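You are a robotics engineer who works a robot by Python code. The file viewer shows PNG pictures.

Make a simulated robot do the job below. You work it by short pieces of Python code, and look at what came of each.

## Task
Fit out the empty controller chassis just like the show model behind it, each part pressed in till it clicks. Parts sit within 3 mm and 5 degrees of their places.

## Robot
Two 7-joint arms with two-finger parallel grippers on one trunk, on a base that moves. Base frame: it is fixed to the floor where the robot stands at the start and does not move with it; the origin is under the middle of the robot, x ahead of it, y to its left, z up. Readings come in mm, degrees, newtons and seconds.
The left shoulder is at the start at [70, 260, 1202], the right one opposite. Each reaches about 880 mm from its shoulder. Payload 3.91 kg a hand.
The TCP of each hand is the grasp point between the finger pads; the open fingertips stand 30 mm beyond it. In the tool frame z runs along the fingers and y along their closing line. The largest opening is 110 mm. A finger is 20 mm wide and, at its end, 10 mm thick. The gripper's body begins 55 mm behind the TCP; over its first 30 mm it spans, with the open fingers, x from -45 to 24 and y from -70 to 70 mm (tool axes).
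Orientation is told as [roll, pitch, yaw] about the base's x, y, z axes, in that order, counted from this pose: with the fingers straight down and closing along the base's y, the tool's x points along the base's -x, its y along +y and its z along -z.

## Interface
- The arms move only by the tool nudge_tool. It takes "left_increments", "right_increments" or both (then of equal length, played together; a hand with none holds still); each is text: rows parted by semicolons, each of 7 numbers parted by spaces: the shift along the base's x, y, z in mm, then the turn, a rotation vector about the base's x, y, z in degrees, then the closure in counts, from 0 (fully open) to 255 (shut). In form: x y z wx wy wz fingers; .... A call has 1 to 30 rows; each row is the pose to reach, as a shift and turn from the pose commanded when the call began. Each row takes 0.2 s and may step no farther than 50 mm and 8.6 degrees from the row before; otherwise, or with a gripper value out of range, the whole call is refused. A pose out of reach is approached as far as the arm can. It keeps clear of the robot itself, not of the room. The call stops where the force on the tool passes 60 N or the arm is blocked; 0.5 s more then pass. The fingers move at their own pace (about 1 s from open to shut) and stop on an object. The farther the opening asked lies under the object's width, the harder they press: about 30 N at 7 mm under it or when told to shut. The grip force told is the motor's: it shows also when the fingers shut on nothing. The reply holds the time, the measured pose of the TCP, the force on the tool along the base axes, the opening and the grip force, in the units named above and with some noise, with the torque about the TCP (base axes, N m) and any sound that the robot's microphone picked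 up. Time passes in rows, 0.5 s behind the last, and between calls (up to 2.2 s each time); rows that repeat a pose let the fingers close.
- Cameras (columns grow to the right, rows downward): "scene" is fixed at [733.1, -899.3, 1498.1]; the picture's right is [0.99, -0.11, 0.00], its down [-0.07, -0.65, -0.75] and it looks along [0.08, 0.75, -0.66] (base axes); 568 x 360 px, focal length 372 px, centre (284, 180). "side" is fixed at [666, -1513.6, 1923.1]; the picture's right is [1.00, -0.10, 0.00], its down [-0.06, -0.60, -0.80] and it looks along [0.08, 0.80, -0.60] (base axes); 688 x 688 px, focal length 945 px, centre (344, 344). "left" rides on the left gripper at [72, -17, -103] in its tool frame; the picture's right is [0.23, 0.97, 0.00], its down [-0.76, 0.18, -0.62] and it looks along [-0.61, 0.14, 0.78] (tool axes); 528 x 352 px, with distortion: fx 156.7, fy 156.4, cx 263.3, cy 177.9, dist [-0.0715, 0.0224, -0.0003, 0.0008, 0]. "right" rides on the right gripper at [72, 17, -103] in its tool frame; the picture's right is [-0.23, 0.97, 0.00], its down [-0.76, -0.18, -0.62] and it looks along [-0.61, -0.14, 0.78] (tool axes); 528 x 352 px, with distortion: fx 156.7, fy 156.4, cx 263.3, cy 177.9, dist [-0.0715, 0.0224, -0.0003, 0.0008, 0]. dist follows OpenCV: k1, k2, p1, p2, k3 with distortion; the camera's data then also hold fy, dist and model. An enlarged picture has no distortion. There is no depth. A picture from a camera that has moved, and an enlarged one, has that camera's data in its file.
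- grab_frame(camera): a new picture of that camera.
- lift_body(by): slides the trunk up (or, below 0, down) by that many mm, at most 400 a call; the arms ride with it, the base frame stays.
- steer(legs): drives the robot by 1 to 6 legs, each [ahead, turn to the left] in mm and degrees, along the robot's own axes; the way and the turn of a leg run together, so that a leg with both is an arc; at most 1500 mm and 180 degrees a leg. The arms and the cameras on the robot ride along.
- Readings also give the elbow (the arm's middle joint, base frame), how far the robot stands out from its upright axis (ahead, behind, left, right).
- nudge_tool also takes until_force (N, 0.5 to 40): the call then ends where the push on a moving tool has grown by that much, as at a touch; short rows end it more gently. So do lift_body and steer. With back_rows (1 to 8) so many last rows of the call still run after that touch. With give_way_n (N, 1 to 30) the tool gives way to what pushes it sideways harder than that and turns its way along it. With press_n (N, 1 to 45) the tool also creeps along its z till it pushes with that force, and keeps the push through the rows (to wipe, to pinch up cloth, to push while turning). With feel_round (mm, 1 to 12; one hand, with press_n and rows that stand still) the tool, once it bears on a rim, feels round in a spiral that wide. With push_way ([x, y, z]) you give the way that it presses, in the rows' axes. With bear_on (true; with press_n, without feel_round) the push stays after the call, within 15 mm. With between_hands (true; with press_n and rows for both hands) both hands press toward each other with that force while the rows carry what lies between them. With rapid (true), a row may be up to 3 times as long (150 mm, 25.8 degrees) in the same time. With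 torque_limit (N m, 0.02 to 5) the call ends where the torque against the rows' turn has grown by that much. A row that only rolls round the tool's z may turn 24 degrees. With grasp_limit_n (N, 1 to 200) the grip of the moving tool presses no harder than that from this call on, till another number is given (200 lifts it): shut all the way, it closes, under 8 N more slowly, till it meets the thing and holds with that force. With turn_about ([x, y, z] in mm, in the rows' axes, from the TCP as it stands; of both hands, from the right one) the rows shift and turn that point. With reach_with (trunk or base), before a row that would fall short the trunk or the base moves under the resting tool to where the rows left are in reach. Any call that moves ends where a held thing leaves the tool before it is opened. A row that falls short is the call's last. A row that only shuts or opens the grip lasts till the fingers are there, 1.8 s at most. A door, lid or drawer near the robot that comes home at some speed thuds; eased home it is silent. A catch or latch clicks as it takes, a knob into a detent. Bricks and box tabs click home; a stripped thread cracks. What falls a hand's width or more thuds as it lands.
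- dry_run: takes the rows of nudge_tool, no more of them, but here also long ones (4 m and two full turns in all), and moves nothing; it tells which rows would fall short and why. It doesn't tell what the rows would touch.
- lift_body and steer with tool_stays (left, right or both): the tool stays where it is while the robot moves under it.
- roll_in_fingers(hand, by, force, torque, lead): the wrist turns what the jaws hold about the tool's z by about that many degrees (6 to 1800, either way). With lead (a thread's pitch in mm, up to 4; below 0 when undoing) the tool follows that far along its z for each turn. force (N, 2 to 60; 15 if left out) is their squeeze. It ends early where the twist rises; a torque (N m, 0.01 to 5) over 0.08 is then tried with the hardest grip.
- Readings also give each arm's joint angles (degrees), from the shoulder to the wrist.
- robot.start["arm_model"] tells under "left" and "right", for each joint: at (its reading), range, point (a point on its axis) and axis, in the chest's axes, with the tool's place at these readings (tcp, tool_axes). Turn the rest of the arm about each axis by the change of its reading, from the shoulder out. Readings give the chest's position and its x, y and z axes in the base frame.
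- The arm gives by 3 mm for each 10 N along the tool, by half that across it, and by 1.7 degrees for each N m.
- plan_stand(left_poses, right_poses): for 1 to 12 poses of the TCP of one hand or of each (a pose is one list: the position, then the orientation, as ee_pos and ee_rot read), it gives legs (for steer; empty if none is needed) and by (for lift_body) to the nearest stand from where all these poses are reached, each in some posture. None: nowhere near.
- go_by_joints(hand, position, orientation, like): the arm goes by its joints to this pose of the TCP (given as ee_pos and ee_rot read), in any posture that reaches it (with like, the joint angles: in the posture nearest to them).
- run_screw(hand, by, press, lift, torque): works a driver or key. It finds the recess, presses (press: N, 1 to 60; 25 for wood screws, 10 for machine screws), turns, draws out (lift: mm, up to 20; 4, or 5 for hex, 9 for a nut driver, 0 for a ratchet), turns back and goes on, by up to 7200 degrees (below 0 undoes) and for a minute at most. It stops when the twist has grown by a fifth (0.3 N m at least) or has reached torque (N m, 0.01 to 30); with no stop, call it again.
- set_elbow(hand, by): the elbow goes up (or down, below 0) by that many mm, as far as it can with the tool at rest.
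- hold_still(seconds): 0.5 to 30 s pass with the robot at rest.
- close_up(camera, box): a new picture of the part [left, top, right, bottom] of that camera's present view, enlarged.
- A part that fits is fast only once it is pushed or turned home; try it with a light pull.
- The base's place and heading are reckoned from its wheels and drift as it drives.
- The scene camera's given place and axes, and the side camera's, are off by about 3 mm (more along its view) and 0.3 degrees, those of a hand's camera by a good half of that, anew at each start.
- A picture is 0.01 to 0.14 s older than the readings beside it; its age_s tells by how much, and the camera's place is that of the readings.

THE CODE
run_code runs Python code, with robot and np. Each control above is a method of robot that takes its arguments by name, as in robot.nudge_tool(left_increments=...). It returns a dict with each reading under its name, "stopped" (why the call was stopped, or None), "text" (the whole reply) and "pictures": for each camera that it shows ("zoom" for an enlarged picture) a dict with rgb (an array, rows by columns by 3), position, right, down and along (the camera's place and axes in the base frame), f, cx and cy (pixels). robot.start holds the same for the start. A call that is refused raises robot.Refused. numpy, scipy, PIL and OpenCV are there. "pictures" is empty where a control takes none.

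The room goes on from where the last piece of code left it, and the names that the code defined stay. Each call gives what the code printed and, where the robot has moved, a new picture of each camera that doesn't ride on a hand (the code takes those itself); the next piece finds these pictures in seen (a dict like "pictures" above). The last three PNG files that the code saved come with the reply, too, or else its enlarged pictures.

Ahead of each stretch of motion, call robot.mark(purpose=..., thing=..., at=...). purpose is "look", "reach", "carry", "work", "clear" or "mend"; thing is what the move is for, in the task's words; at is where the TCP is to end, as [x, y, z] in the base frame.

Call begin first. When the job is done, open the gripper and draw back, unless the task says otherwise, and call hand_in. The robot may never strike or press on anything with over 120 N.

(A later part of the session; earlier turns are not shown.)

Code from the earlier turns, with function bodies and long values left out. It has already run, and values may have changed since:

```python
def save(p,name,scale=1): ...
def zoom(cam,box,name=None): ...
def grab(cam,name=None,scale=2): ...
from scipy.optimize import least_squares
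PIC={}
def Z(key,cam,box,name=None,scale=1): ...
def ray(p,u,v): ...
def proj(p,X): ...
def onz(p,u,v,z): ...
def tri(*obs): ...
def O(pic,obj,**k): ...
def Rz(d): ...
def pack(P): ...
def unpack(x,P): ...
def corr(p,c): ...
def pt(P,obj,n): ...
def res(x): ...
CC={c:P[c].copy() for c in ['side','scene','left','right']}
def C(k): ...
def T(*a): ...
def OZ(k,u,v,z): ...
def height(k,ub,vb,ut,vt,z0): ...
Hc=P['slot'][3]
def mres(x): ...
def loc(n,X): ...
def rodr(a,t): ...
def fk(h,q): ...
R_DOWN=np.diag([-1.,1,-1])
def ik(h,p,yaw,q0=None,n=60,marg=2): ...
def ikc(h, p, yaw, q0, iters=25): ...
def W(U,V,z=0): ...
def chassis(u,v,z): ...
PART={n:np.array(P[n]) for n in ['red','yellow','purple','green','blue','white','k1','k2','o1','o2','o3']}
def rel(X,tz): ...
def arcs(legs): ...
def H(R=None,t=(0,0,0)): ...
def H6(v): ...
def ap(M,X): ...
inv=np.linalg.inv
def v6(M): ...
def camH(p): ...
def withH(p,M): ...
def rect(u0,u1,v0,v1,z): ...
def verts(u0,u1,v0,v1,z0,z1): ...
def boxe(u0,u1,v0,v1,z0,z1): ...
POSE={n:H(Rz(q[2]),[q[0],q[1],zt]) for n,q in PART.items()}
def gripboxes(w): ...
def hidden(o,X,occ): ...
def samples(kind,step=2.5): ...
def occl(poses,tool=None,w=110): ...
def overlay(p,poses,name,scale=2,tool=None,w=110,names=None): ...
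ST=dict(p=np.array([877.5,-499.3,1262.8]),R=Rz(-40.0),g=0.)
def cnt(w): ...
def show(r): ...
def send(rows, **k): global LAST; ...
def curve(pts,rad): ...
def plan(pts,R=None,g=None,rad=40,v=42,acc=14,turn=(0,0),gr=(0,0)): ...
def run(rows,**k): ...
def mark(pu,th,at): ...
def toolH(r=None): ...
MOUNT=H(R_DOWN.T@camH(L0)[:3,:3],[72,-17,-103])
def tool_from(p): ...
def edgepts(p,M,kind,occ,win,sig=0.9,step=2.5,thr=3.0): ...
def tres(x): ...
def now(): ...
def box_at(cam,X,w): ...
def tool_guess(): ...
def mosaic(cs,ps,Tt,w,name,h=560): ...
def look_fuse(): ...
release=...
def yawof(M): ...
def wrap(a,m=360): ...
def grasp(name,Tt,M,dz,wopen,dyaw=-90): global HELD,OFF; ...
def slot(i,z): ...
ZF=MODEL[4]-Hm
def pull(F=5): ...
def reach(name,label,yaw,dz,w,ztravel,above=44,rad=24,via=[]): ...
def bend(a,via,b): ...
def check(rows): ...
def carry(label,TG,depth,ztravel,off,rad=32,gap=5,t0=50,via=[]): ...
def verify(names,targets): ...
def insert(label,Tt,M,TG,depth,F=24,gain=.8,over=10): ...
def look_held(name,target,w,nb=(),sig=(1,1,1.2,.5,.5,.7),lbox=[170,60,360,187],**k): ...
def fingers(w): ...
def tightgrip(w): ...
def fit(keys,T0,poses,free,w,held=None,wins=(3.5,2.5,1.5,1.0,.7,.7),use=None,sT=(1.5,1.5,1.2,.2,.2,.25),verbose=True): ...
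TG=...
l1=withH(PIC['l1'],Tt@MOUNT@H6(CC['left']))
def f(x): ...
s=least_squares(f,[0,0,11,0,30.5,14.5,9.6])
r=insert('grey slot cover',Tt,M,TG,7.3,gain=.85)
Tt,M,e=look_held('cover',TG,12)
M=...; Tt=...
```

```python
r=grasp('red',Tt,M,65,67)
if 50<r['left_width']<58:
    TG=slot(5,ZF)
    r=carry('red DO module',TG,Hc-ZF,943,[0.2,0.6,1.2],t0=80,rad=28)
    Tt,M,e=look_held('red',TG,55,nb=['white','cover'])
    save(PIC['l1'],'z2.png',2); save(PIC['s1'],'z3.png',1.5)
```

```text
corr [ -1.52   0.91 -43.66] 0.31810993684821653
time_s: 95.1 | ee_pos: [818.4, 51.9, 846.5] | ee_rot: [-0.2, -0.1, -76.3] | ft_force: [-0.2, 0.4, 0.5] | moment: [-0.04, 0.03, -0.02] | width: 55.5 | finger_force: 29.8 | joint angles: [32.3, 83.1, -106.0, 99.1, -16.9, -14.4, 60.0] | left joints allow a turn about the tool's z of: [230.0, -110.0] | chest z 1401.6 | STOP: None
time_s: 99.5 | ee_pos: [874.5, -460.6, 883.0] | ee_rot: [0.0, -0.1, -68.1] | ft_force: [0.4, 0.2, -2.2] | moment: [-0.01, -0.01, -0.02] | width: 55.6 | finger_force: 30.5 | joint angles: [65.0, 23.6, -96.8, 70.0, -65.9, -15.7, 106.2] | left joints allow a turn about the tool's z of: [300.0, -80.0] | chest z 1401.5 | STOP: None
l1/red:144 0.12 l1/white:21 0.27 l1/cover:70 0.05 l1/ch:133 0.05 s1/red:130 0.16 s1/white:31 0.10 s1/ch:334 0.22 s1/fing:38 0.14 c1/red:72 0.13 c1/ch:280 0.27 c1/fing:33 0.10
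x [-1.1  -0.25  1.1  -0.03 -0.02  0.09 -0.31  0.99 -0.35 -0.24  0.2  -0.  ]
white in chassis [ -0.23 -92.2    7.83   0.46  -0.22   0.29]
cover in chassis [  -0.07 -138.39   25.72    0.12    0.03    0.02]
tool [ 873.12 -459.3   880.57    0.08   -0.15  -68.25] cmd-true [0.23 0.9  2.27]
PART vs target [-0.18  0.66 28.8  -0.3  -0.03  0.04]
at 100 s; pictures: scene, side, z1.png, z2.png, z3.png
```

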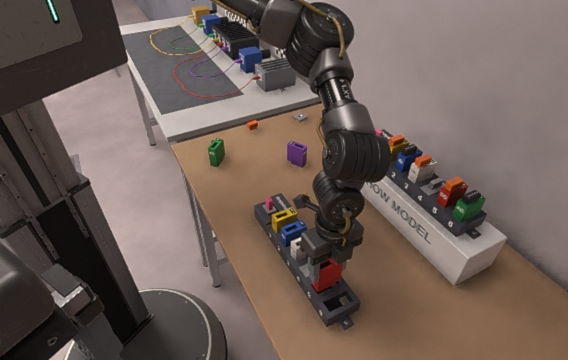

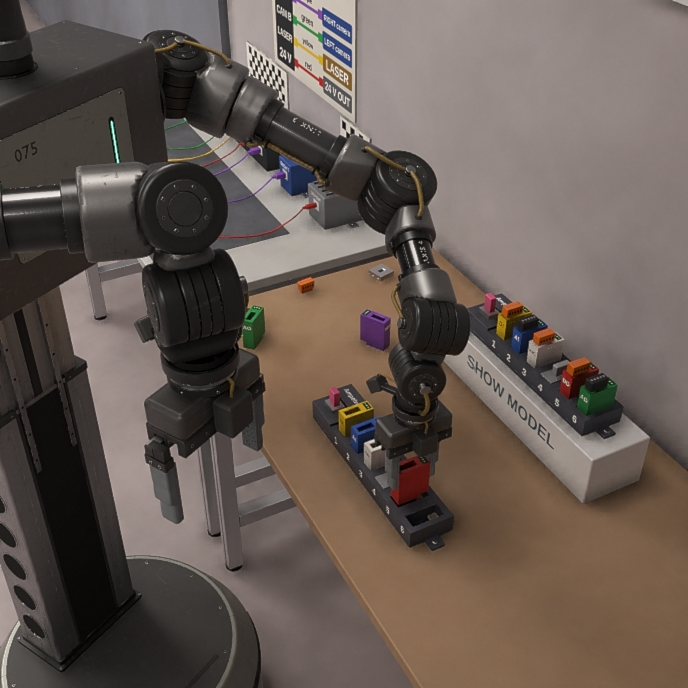

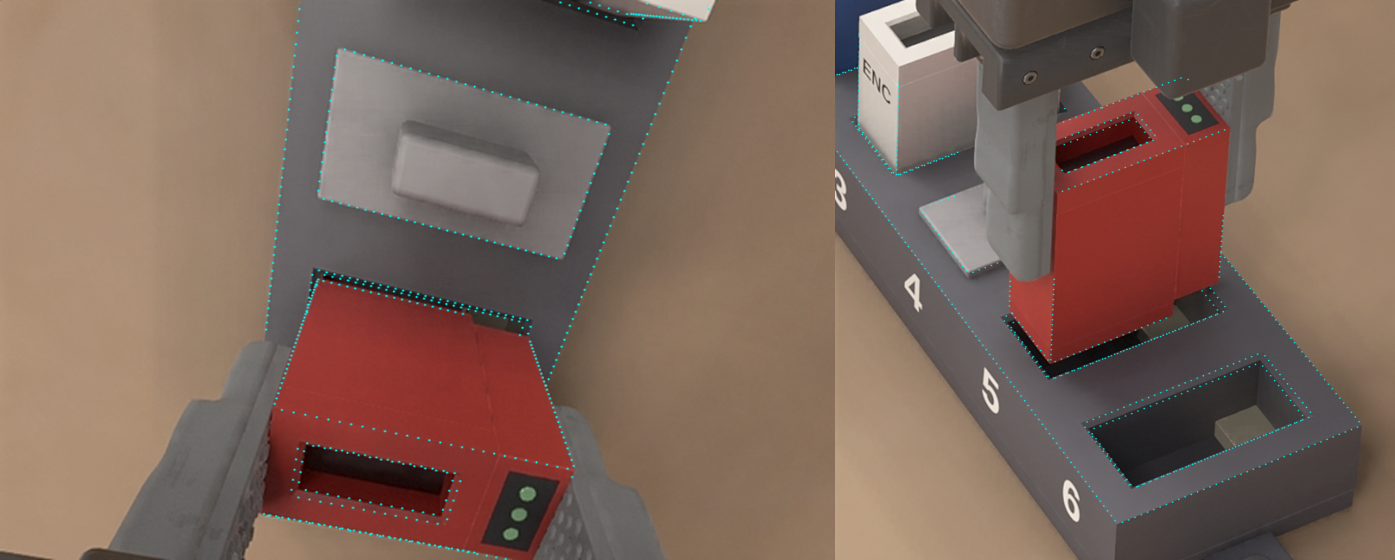

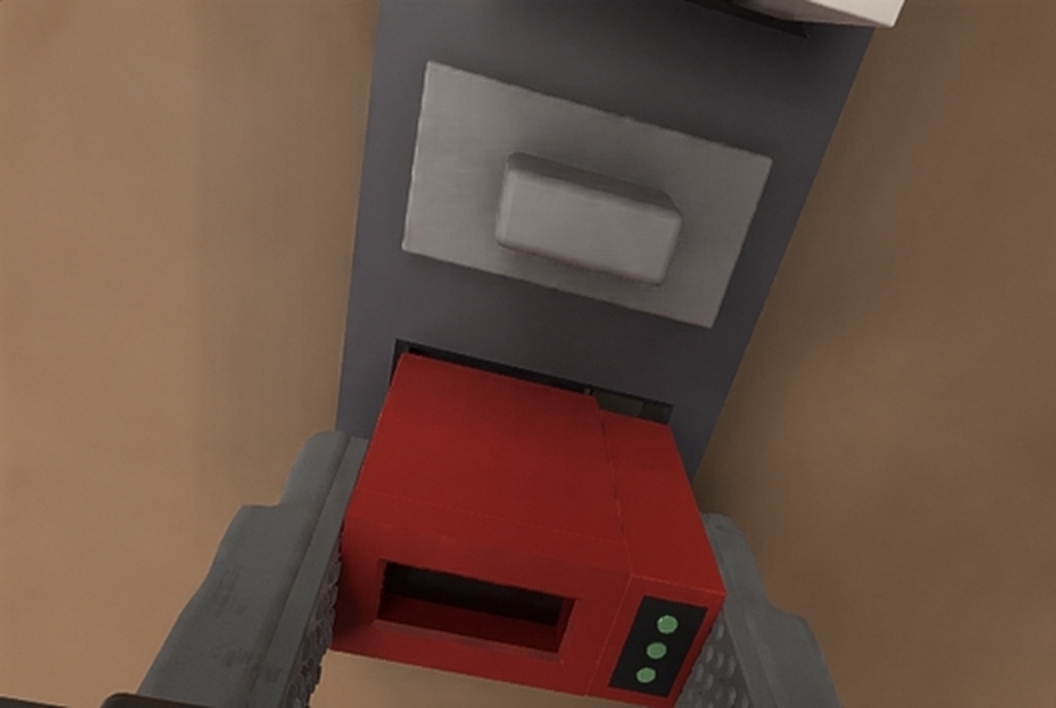

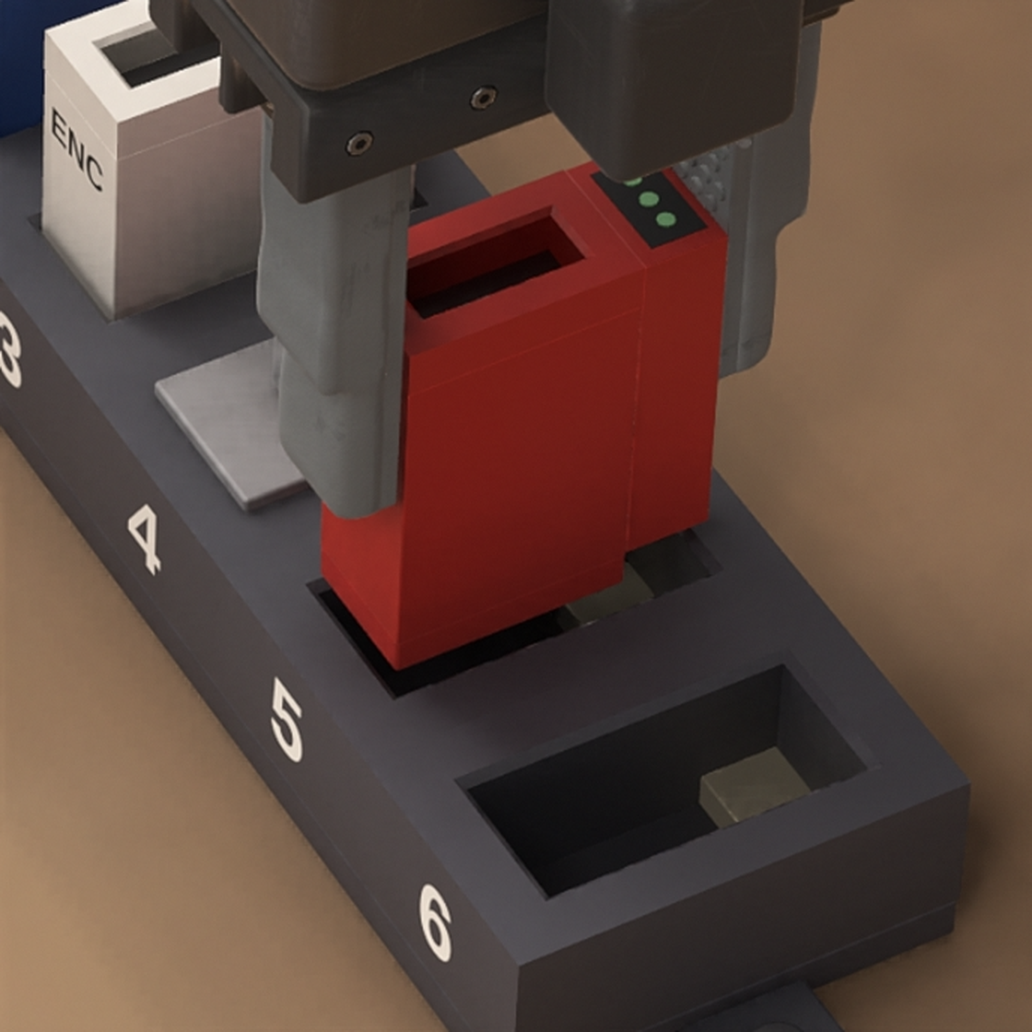

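```python
HELD=inv(Tt)@M
r=insert('red DO module',Tt,M,TG,Hc-ZF)
Tt,M,e=look_held('red',TG,55); save(PIC['s1'],'z3.png',1)
if 'snap' in r['text'] and abs(e[2])<1.3 and pull():
    POSE['red']=TG@H6([-.2,0,.5,0,-.3,0])
    release('red DO module',72)
    Tt,M=reach('green','green AO module',PART['green'][2]-90,65,72,914,via=[775,-205])
```

```text
gap 3.5747799370962383
time_s: 103.4 | ee_pos: [874.5, -459.8, 852.4] | ee_rot: [-0.1, -0.2, -68.1] | ft_force: [0.7, -2.2, 2.2] | moment: [-0.08, 0.05, -0.02] | width: 55.6 | finger_force: 29.5 | joint angles: [62.4, 21.7, -97.3, 64.0, -62.4, -15.2, 102.0] | left joints allow a turn about the tool's z of: [300.0, -270.0] | heard: snap | stopped in row 15 (left hand): the force on the tool changed by as much as was asked; the commanded pose now lies on the row's line, as far along as the tool got | chest z 1401.2 | STOP: stopped in row 15 (left hand): the force on the tool changed by as much as was asked; the commanded pose now lies on the row's line, as far along as the tool got
l1/red:116 0.10 l1/cover:70 0.05 l1/ch:120 0.07 s1/red:101 0.11 s1/ch:295 0.21 s1/fing:38 0.12 c1/red:51 0.21 c1/ch:235 0.28 c1/fing:31 0.03
x [-1.14 -0.23 -0.35 -0.05 -0.01  0.15  0.09  0.09 -0.12  0.29  0.01 -0.16]
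tool [ 873.59 -459.8   851.95   -0.06   -0.2   -68.24] cmd-true [ 0.15  0.87 -0.27]
PART vs target [-0.    0.05  0.05 -0.06  0.11 -0.12]
time_s: 103.8 | ee_pos: [874.5, -459.7, 852.4] | ee_rot: [0.0, -0.4, -68.1] | ft_force: [0.4, -2.5, -1.1] | moment: [-0.06, -0.01, 0.01] | width: 55.6 | finger_force: 29.7 | joint angles: [62.4, 21.9, -97.3, 64.7, -62.5, -15.6, 102.4] | left joints allow a turn about the tool's z of: [300.0, -270.0] | chest z 1401.6 | STOP: None
PULL UNCLEAR
at 104 s; pictures: scene, side, z1.png, z3.png
```

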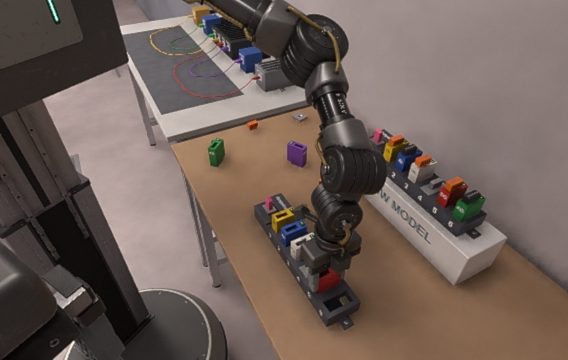

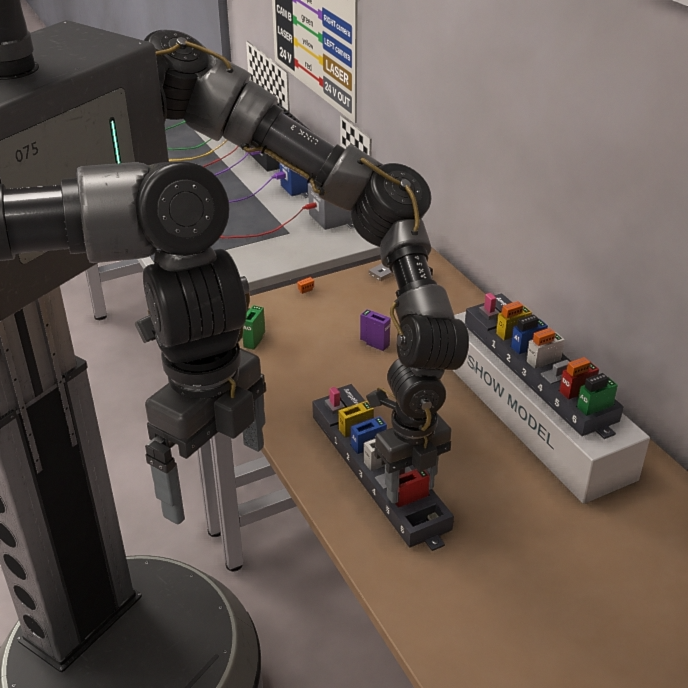

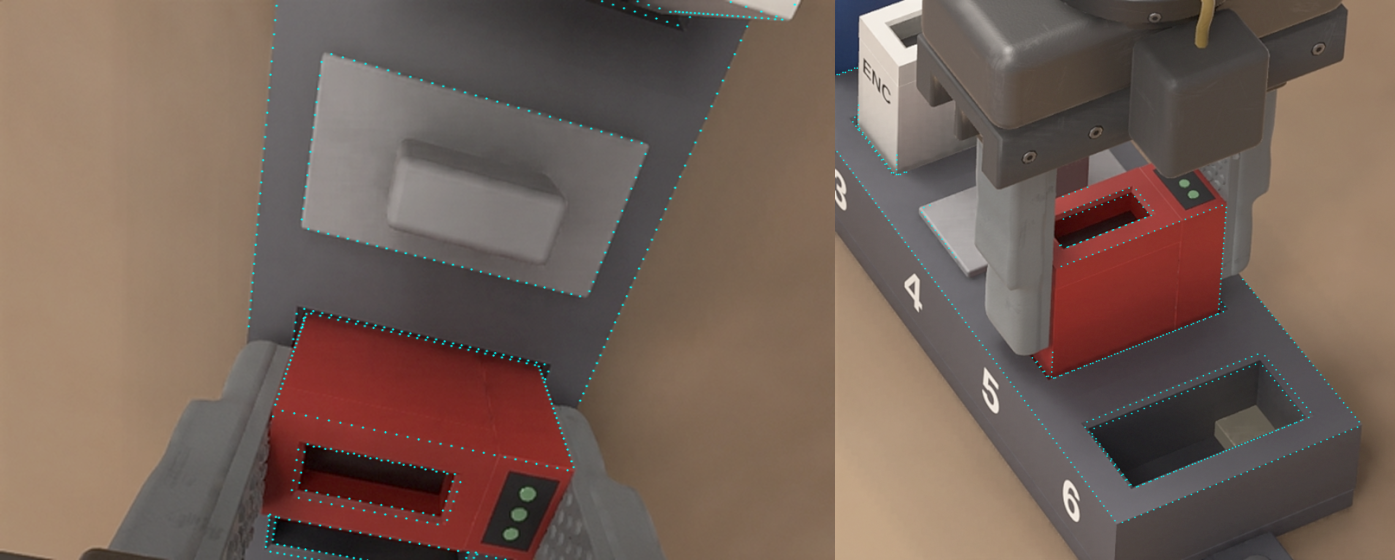

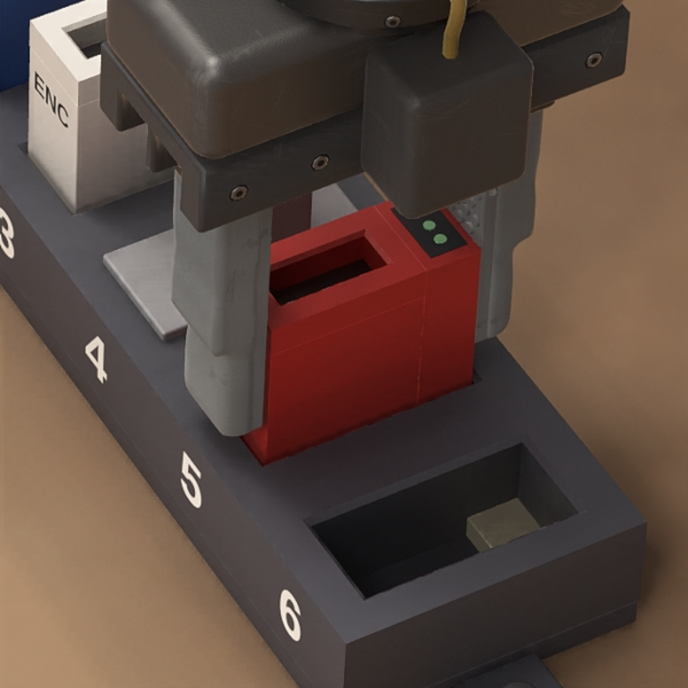

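```python
if pull(4.5):
    POSE['red']=TG@H6([-.2,0,.5,0,-.3,0])
    release('red DO module',72)
    Tt,M=reach('green','green AO module',PART['green'][2]-90,65,72,914,via=[775,-205])
```

```text
time_s: 104.3 | ee_pos: [874.4, -459.6, 852.4] | ee_rot: [0.0, -0.4, -68.1] | ft_force: [0.8, -2.5, -5.7] | moment: [-0.22, -0.04, 0.02] | width: 55.6 | finger_force: 30.2 | joint angles: [62.3, 22.0, -97.2, 65.0, -62.4, -15.8, 102.5] | left joints allow a turn about the tool's z of: [300.0, -270.0] | chest z 1401.6 | STOP: None
holds
time_s: 106.1 | ee_pos: [874.6, -459.6, 852.4] | ee_rot: [0.0, -0.5, -68.1] | ft_force: [0.6, -0.4, -1.0] | mean force: [-0.79, 0.18, -0.91] | moment: [0.01, -0.02, -0.01] | width: 72.7 | finger_force: 0.1 | joint angles: [62.3, 22.0, -97.2, 64.6, -62.2, -15.6, 102.1] | left joints allow a turn about the tool's z of: [300.0, -270.0] | chest z 1400.8 | STOP: None
time_s: 110.3 | ee_pos: [636.0, 29.5, 890.8] | ee_rot: [0.0, -0.4, -26.0] | ft_force: [0.3, -0.5, -0.2] | moment: [0.01, 0.02, -0.02] | width: 72.7 | finger_force: 0.1 | joint angles: [7.8, 82.7, -108.6, 126.4, 15.0, -42.8, 96.0] | left joints allow a turn about the tool's z of: [260.0, -70.0] | chest z 1401.2 | STOP: None
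l1/green:179 0.06 l1/k1:75 0.10 c1/green:180 0.14 c1/o1:80 0.23 c1/fing:51 0.16
x [ 0.28 -1.1   0.36 -0.16 -0.    0.22  0.05  0.39 -0.   -0.   -0.    0.02]
tool [633.97  29.45 890.     0.17  -0.37 -26.19] cmd-true [ 0.05 -1.05 -0.55] part [631.8   30.22 779.04  -0.    -0.    63.98]
at 110 s; pictures: scene, side, z2.png, z1.png
```

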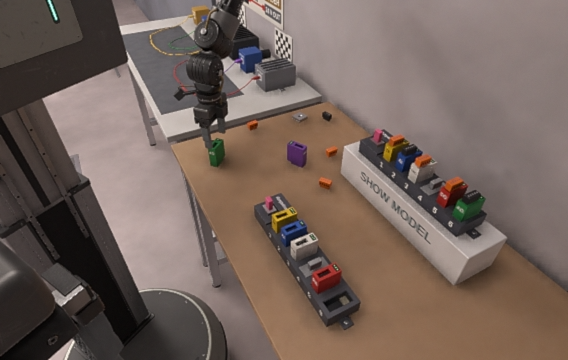

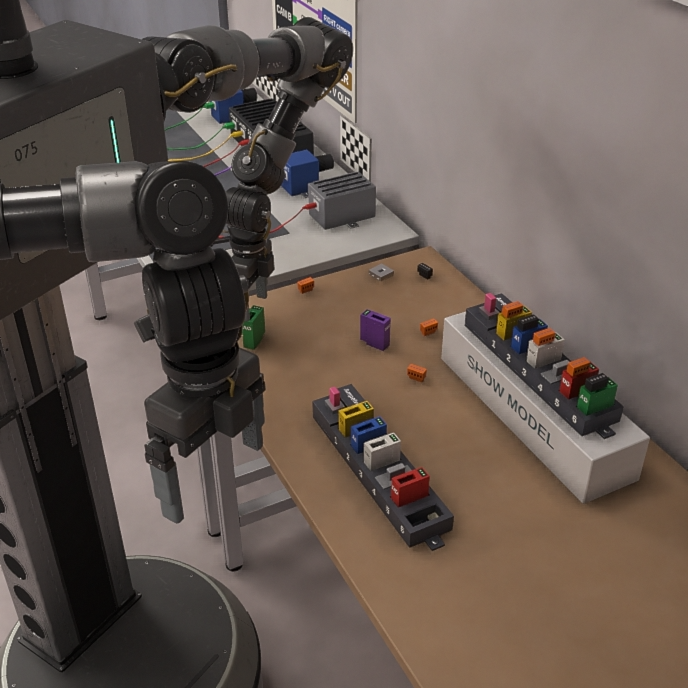

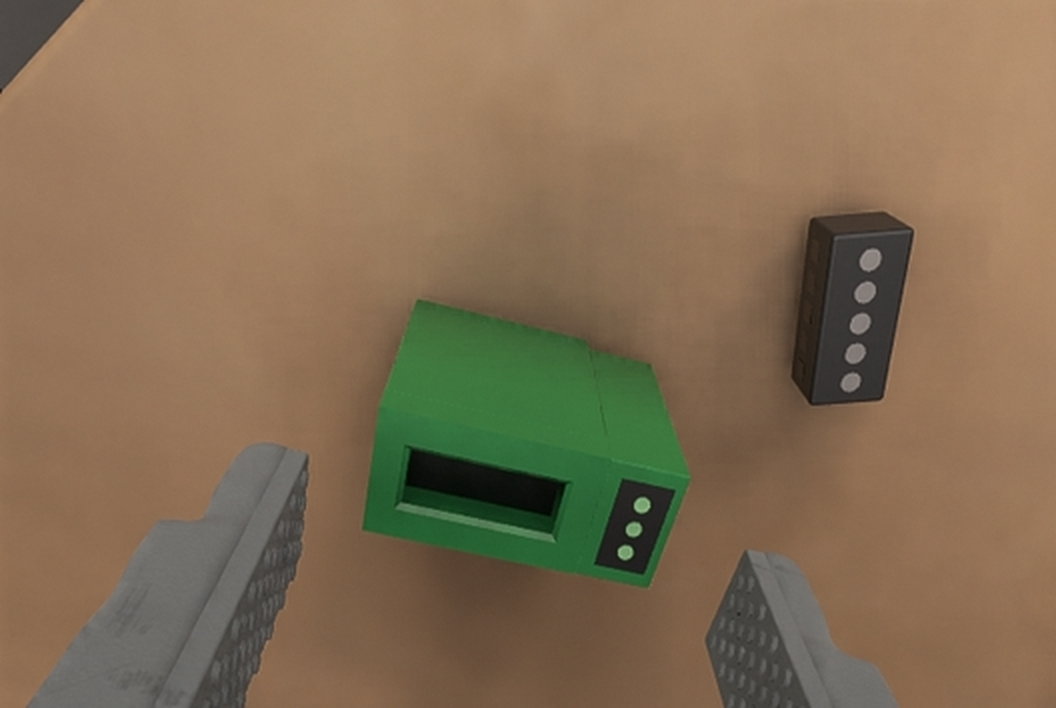

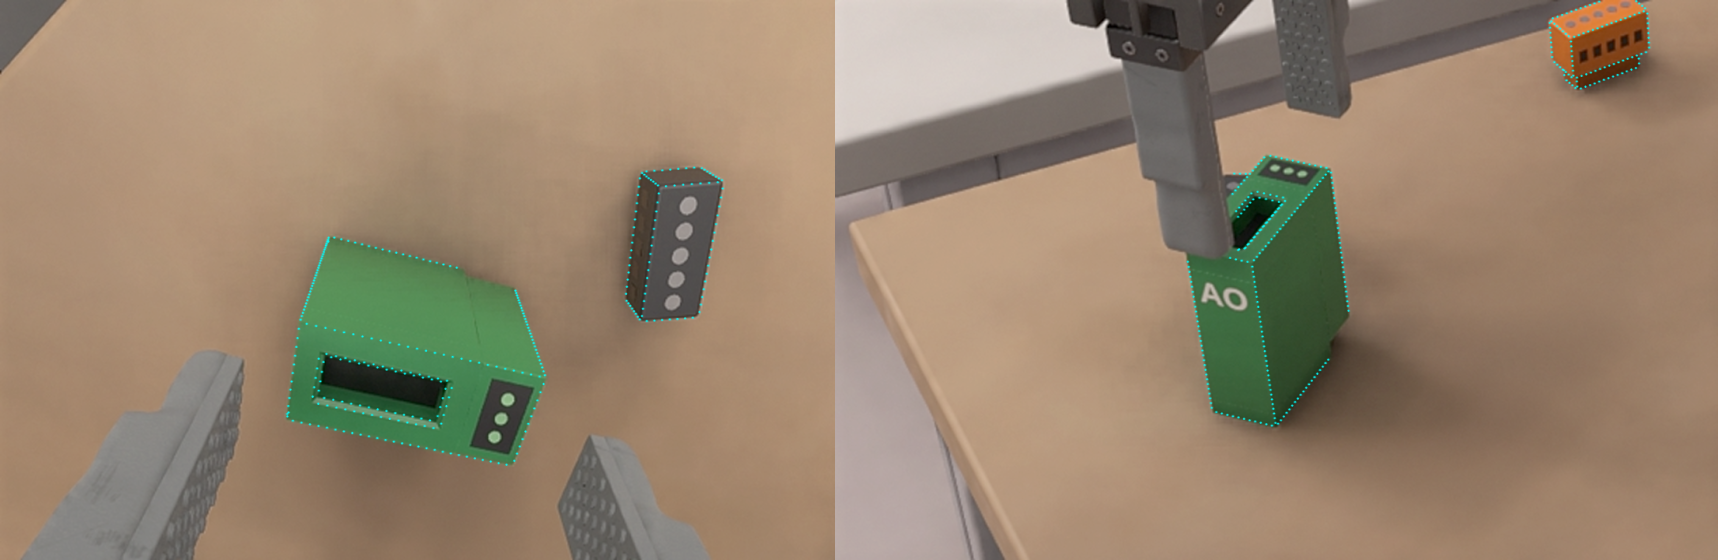

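```python
r=grasp('green',Tt,M,65,68)
if 50<r['left_width']<58:
    TG=slot(6,ZF)
    r=carry('green AO module',TG,Hc-ZF,942,[-0.6,0.7,0.5],t0=60,rad=30,via=[775,-225])
    Tt,M,e=look_held('green',TG,55,nb=['red'])
    save(PIC['l1'],'z2.png',2); save(PIC['s1'],'z3.png',1)
```

```text
corr [ -2.17   0.77 -45.96] 0.1625238646414573
time_s: 112.7 | ee_pos: [633.3, 29.4, 845.3] | ee_rot: [0.0, -0.3, -26.0] | ft_force: [1.2, -0.9, 0.7] | moment: [-0.02, 0.02, 0.0] | width: 55.5 | finger_force: 30.3 | joint angles: [10.5, 76.5, -112.2, 118.3, 14.9, -40.9, 99.2] | left joints allow a turn about the tool's z of: [270.0, -70.0] | chest z 1400.2 | STOP: None
time_s: 117.3 | ee_pos: [892.1, -501.6, 883.5] | ee_rot: [-0.1, -0.1, -68.1] | ft_force: [0.2, 0.0, -0.1] | moment: [0.0, -0.02, 0.01] | width: 55.5 | finger_force: 30.0 | joint angles: [68.9, 15.8, -103.4, 56.8, -62.8, -6.8, 103.8] | left joints allow a turn about the tool's z of: [300.0, -270.0] | chest z 1400.4 | STOP: None
l1/red:131 0.08 l1/green:134 0.12 l1/ch:153 0.06 s1/red:30 0.09 s1/green:147 0.14 s1/cover:24 0.48 s1/ch:159 0.18 s1/fing:28 0.18 c1/green:90 0.17 c1/ch:168 0.23
x [-1.54 -0.43  0.28 -0.1  -0.13 -0.01 -0.17 -0.32 -0.67 -0.22  0.24 -0.2 ]
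red in chassis [  -0.21 -184.4     7.97   -0.39   -0.01    0.07]
tool [ 890.99 -501.44  882.83    0.     -0.27  -67.99] cmd-true [-1.37  0.31 -0.69]
PART vs target [ 0.5  -0.14 30.74 -0.13  0.4   0.1 ]
at 117 s; pictures: scene, side, z1.png, z2.png, z3.png
```

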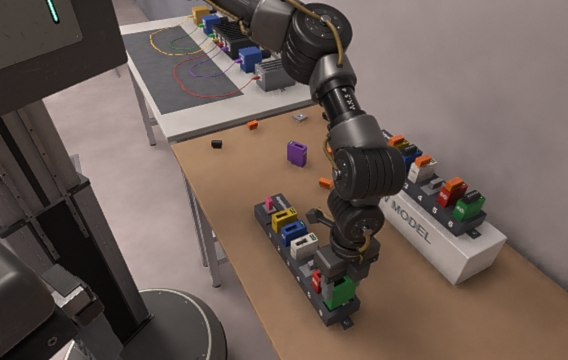

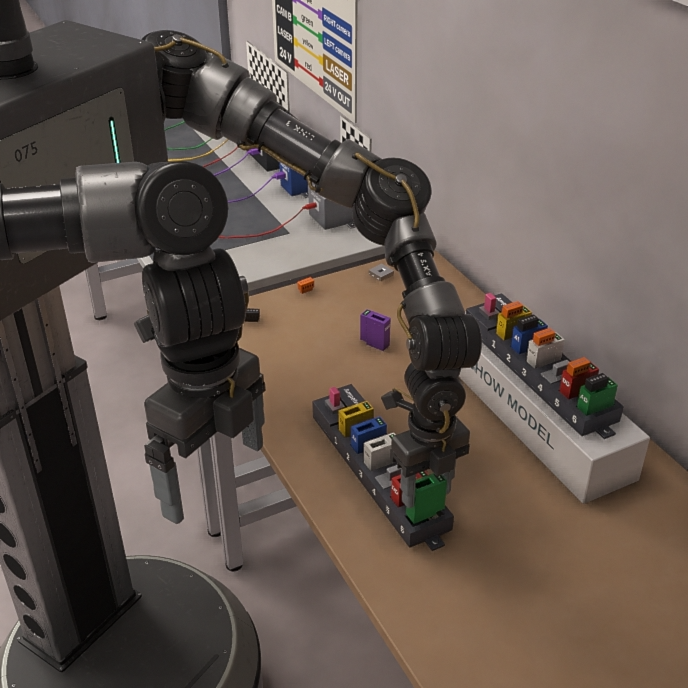

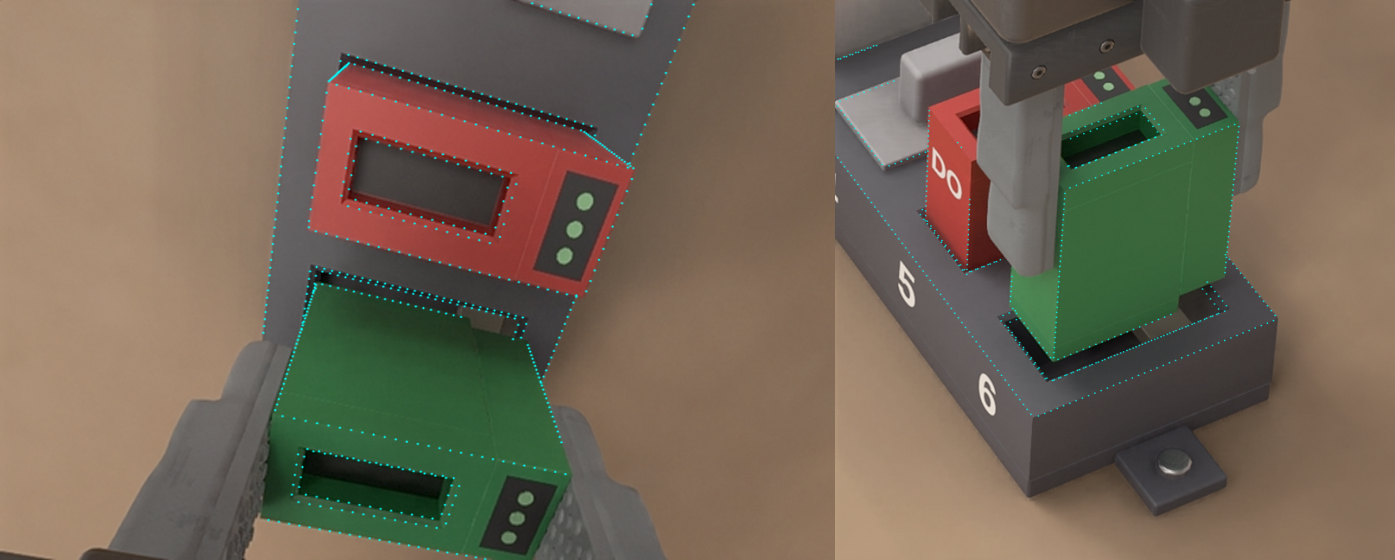

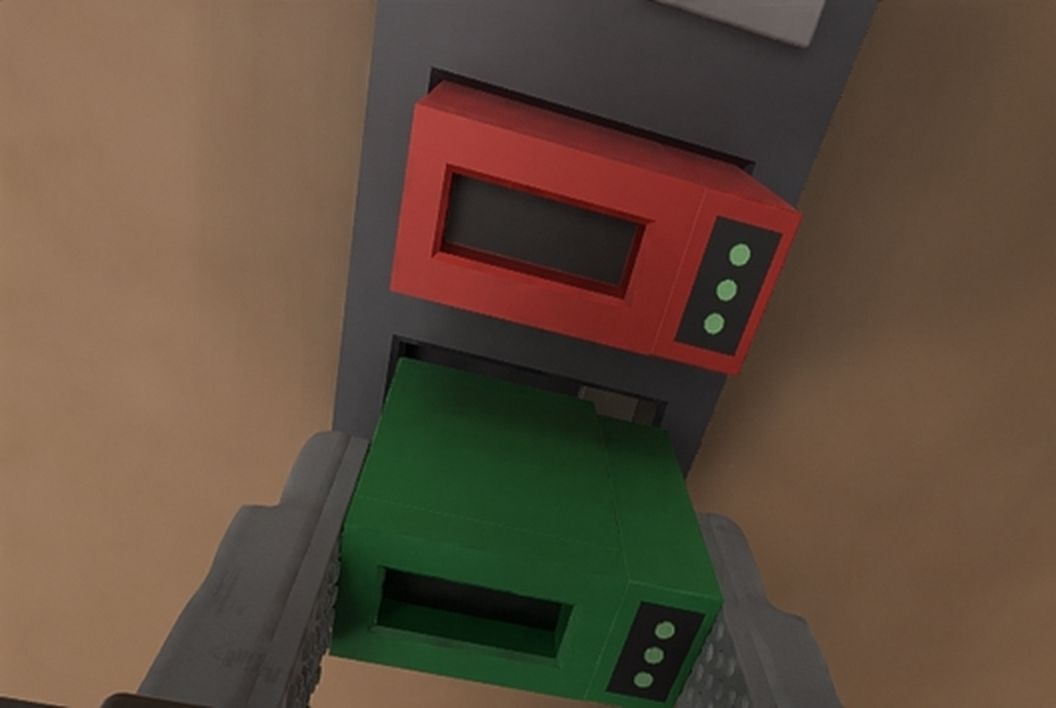

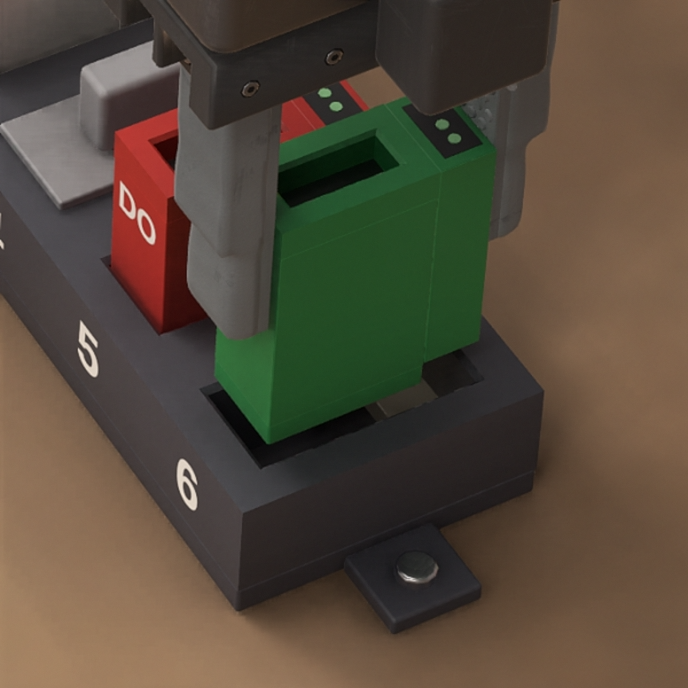

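```python
def reach(name,label,yaw,dz,w,ztravel,above=28,rad=26,via=[],off=(.6,-1.1,.6),lead=0):
    g=POSE[name][:3,3]+[0,0,dz]; h=g+np.array(off)+[0,0,above]; ze=max(ztravel-15,h[2]+10)
    a=np.r_[ST['p'][:2],ztravel]; b=np.r_[h[:2],ze]; u=(a-b)[:2]; b[:2]+=lead*u/np.linalg.norm(u)
    rows=plan([a]+bend(a,via,b)+[b,h],R=yaw,g=cnt(w),rad=rad,turn=(min(45,ztravel-ST['p'][2]),5),gr=(min(45,ztravel-ST['p'][2])+15,60))
    check(rows); mark('reach',label,g); r=run(rows)
    return look_part(name)
def look_part(name):
    g=POSE[name][:3,3]+[0,0,25]
    Z('l1','left',[200,85,335,175],'z2.png',2); Z('c1','scene',box_at('scene',g,95)); keys=['l1','c1']
    if g[0]>670: Z('s1','side',box_at('side',g,100)); keys.append('s1')
    Tt,ps,cs=fit(keys,tool_guess(),POSE,{name:(.5,.5,.05,.02,.02,1.)},0)
    print('tool',v6(Tt@H(R_DOWN)),'cmd-true',ST['p']-Tt[:3,3],'part',v6(ps[name])); mosaic({k:cs[k] for k in (keys[0],keys[-1])},ps,None,0,'z1.png'); return Tt,ps[name]
HELD=inv(Tt)@M
r=insert('green AO module',Tt,M,TG,Hc-ZF)
Tt,M,e=look_held('green',TG,55); save(PIC['s1'],'z3.png',1)
if 'snap' in r['text'] and abs(e[2])<1.3 and pull(6):
    POSE['green']=TG@H6([-.2,0,.5,0,-.2,0])
    release('green AO module',72)
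    Tt,M=reach('o1','orange plug for slot 1',PART['o1'][2]-90,41,52,916,lead=50,rad=24)
```

```text
gap 5.520269868231978
time_s: 121.0 | ee_pos: [891.6, -501.2, 854.4] | ee_rot: [-0.2, -0.1, -67.9] | ft_force: [0.9, -0.5, 0.7] | moment: [0.0, 0.01, 0.03] | width: 55.5 | finger_force: 30.2 | joint angles: [65.7, 13.0, -104.2, 49.2, -59.8, -5.6, 99.8] | left joints allow a turn about the tool's z of: [300.0, -260.0] | heard: snap | stopped in row 15 (left hand): the force on the tool changed by as much as was asked; the commanded pose now lies on the row's line, as far along as the tool got | chest z 1400.8 | STOP: stopped in row 15 (left hand): the force on the tool changed by as much as was asked; the commanded pose now lies on the row's line, as far along as the tool got
l1/red:134 0.07 l1/green:120 0.11 l1/ch:142 0.06 s1/green:102 0.13 s1/ch:122 0.15 s1/fing:27 0.13 c1/green:45 0.17 c1/ch:114 0.19
x [-1.65 -0.4   0.59 -0.17 -0.02  0.04  0.15 -0.1  -0.04 -0.06 -0.13 -0.04]
tool [ 890.3  -501.8   852.09    0.01   -0.15  -67.86] cmd-true [-1.21  0.54  2.08]
PART vs target [-0.11 -0.18 -0.05 -0.07  0.26  0.19]
time_s: 121.5 | ee_pos: [891.5, -501.2, 854.4] | ee_rot: [-0.1, -0.2, -67.9] | ft_force: [1.0, -0.2, -2.2] | moment: [0.02, -0.17, 0.09] | width: 55.5 | finger_force: 30.0 | joint angles: [65.7, 13.3, -104.0, 50.2, -59.8, -6.2, 100.3] | left joints allow a turn about the tool's z of: [300.0, -260.0] | chest z 1400.3 | STOP: None
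PULL UNCLEAR
at 122 s; pictures: scene, side, z1.png, z3.png
```

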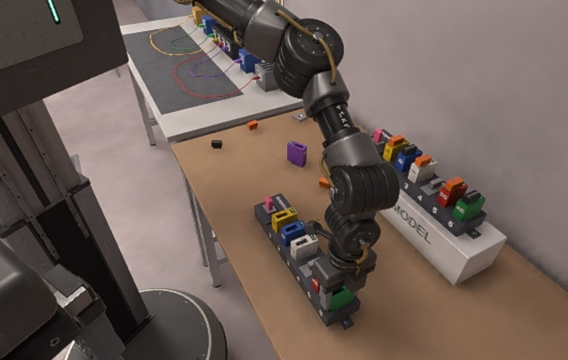

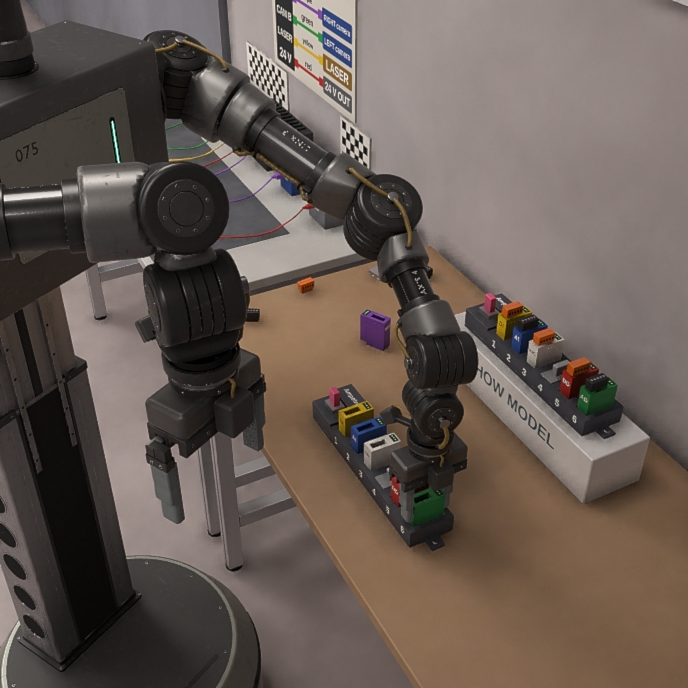

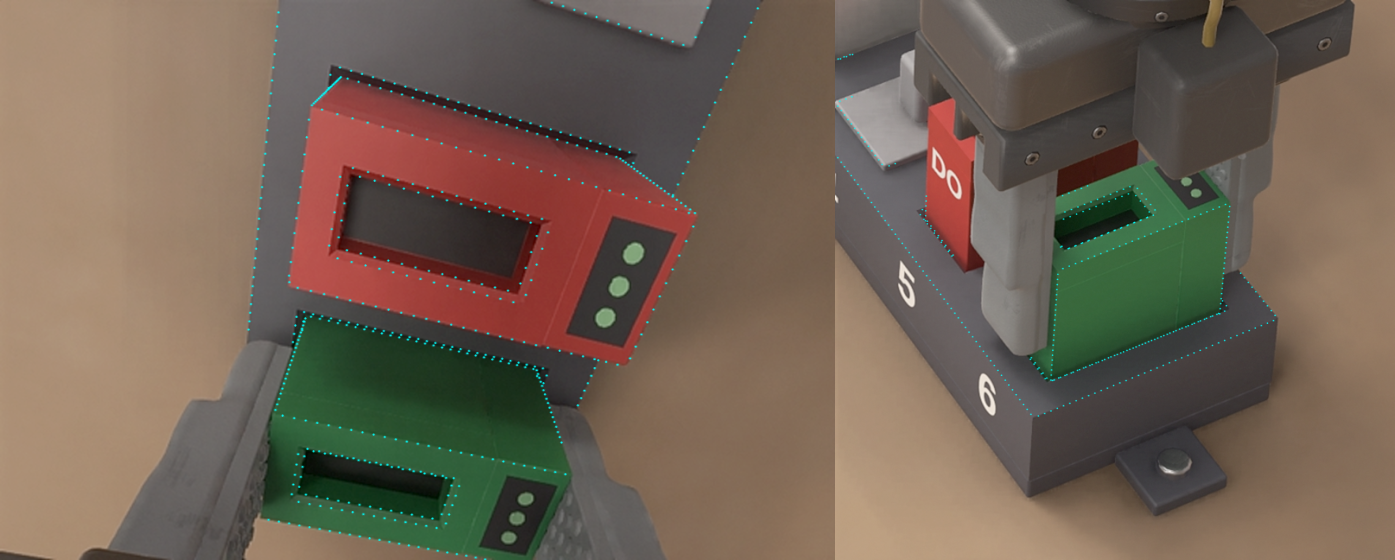

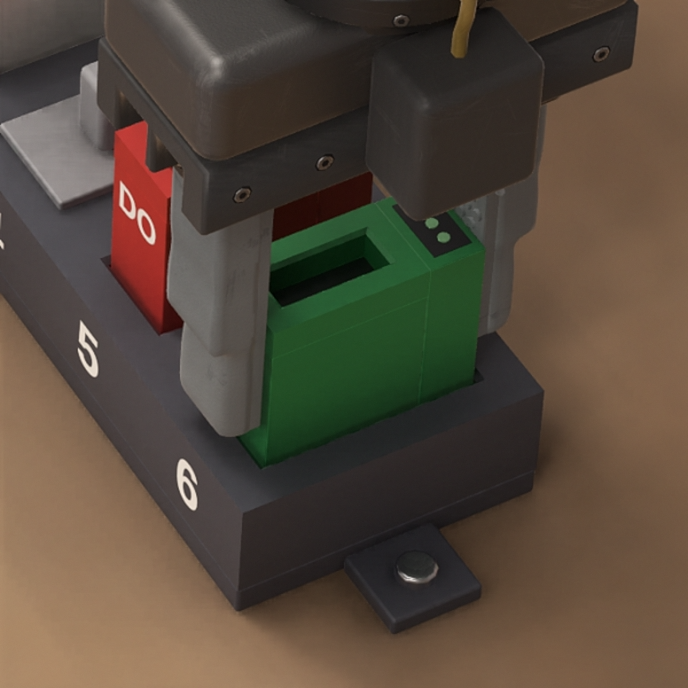

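```python
POSE['green']=TG@H6([-.2,0,.5,0,-.2,0]); ST['p'][2]-=1.2
release('green AO module',72)
Tt,M=reach('o1','orange plug for slot 1',PART['o1'][2]-90,41,52,916,lead=50,rad=24)
verify(['white','red','green'],[slot(3,ZF),slot(5,ZF),slot(6,ZF)])
```

```text
time_s: 122.5 | ee_pos: [892.2, -502.8, 854.4] | ee_rot: [-0.1, -0.2, -67.9] | ft_force: [1.0, -0.7, 0.2] | mean force: [0.59, 0.03, -0.83] | moment: [-0.03, -0.02, 0.02] | width: 72.6 | finger_force: 0.0 | joint angles: [65.8, 13.2, -104.0, 49.9, -59.8, -6.0, 100.2] | left joints allow a turn about the tool's z of: [300.0, -260.0] | chest z 1401.6 | STOP: None
time_s: 127.5 | ee_pos: [749.3, 200.8, 849.2] | ee_rot: [-0.4, -0.3, -61.0] | ft_force: [0.3, -1.1, 0.0] | moment: [0.01, 0.04, -0.02] | width: 51.3 | finger_force: 0.0 | joint angles: [21.5, 85.1, -126.5, 89.0, 15.0, -3.1, 70.9] | left joints allow a turn about the tool's z of: [240.0, -100.0] | chest z 1401.6 | STOP: None
l1/o1:84 0.06 c1/purple:79 0.23 c1/k1:90 0.32 c1/o1:91 0.21 c1/fing:70 0.11 s1/k1:35 0.18 s1/o1:87 0.12 s1/fing:69 0.11
x [-1.31 -1.45  0.67 -0.09  0.    0.55 -0.05  0.09  0.   -0.   -0.   -0.1 ]
tool [747.57 200.42 848.21  -0.29  -0.28 -61.62] cmd-true [ 0.88 -0.56  0.43] part [747.77 201.01 779.05  -0.    -0.    28.73]
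white vs target [-0.04  0.13  1.03  0.49 -0.19 -0.02]
red vs target [-0.08  0.14  0.71 -0.09 -0.13 -0.1 ]
green vs target [ 0.02  0.05  0.77  0.27 -0.31  0.16]
at 128 s; pictures: scene, side, z2.png, z1.png
```

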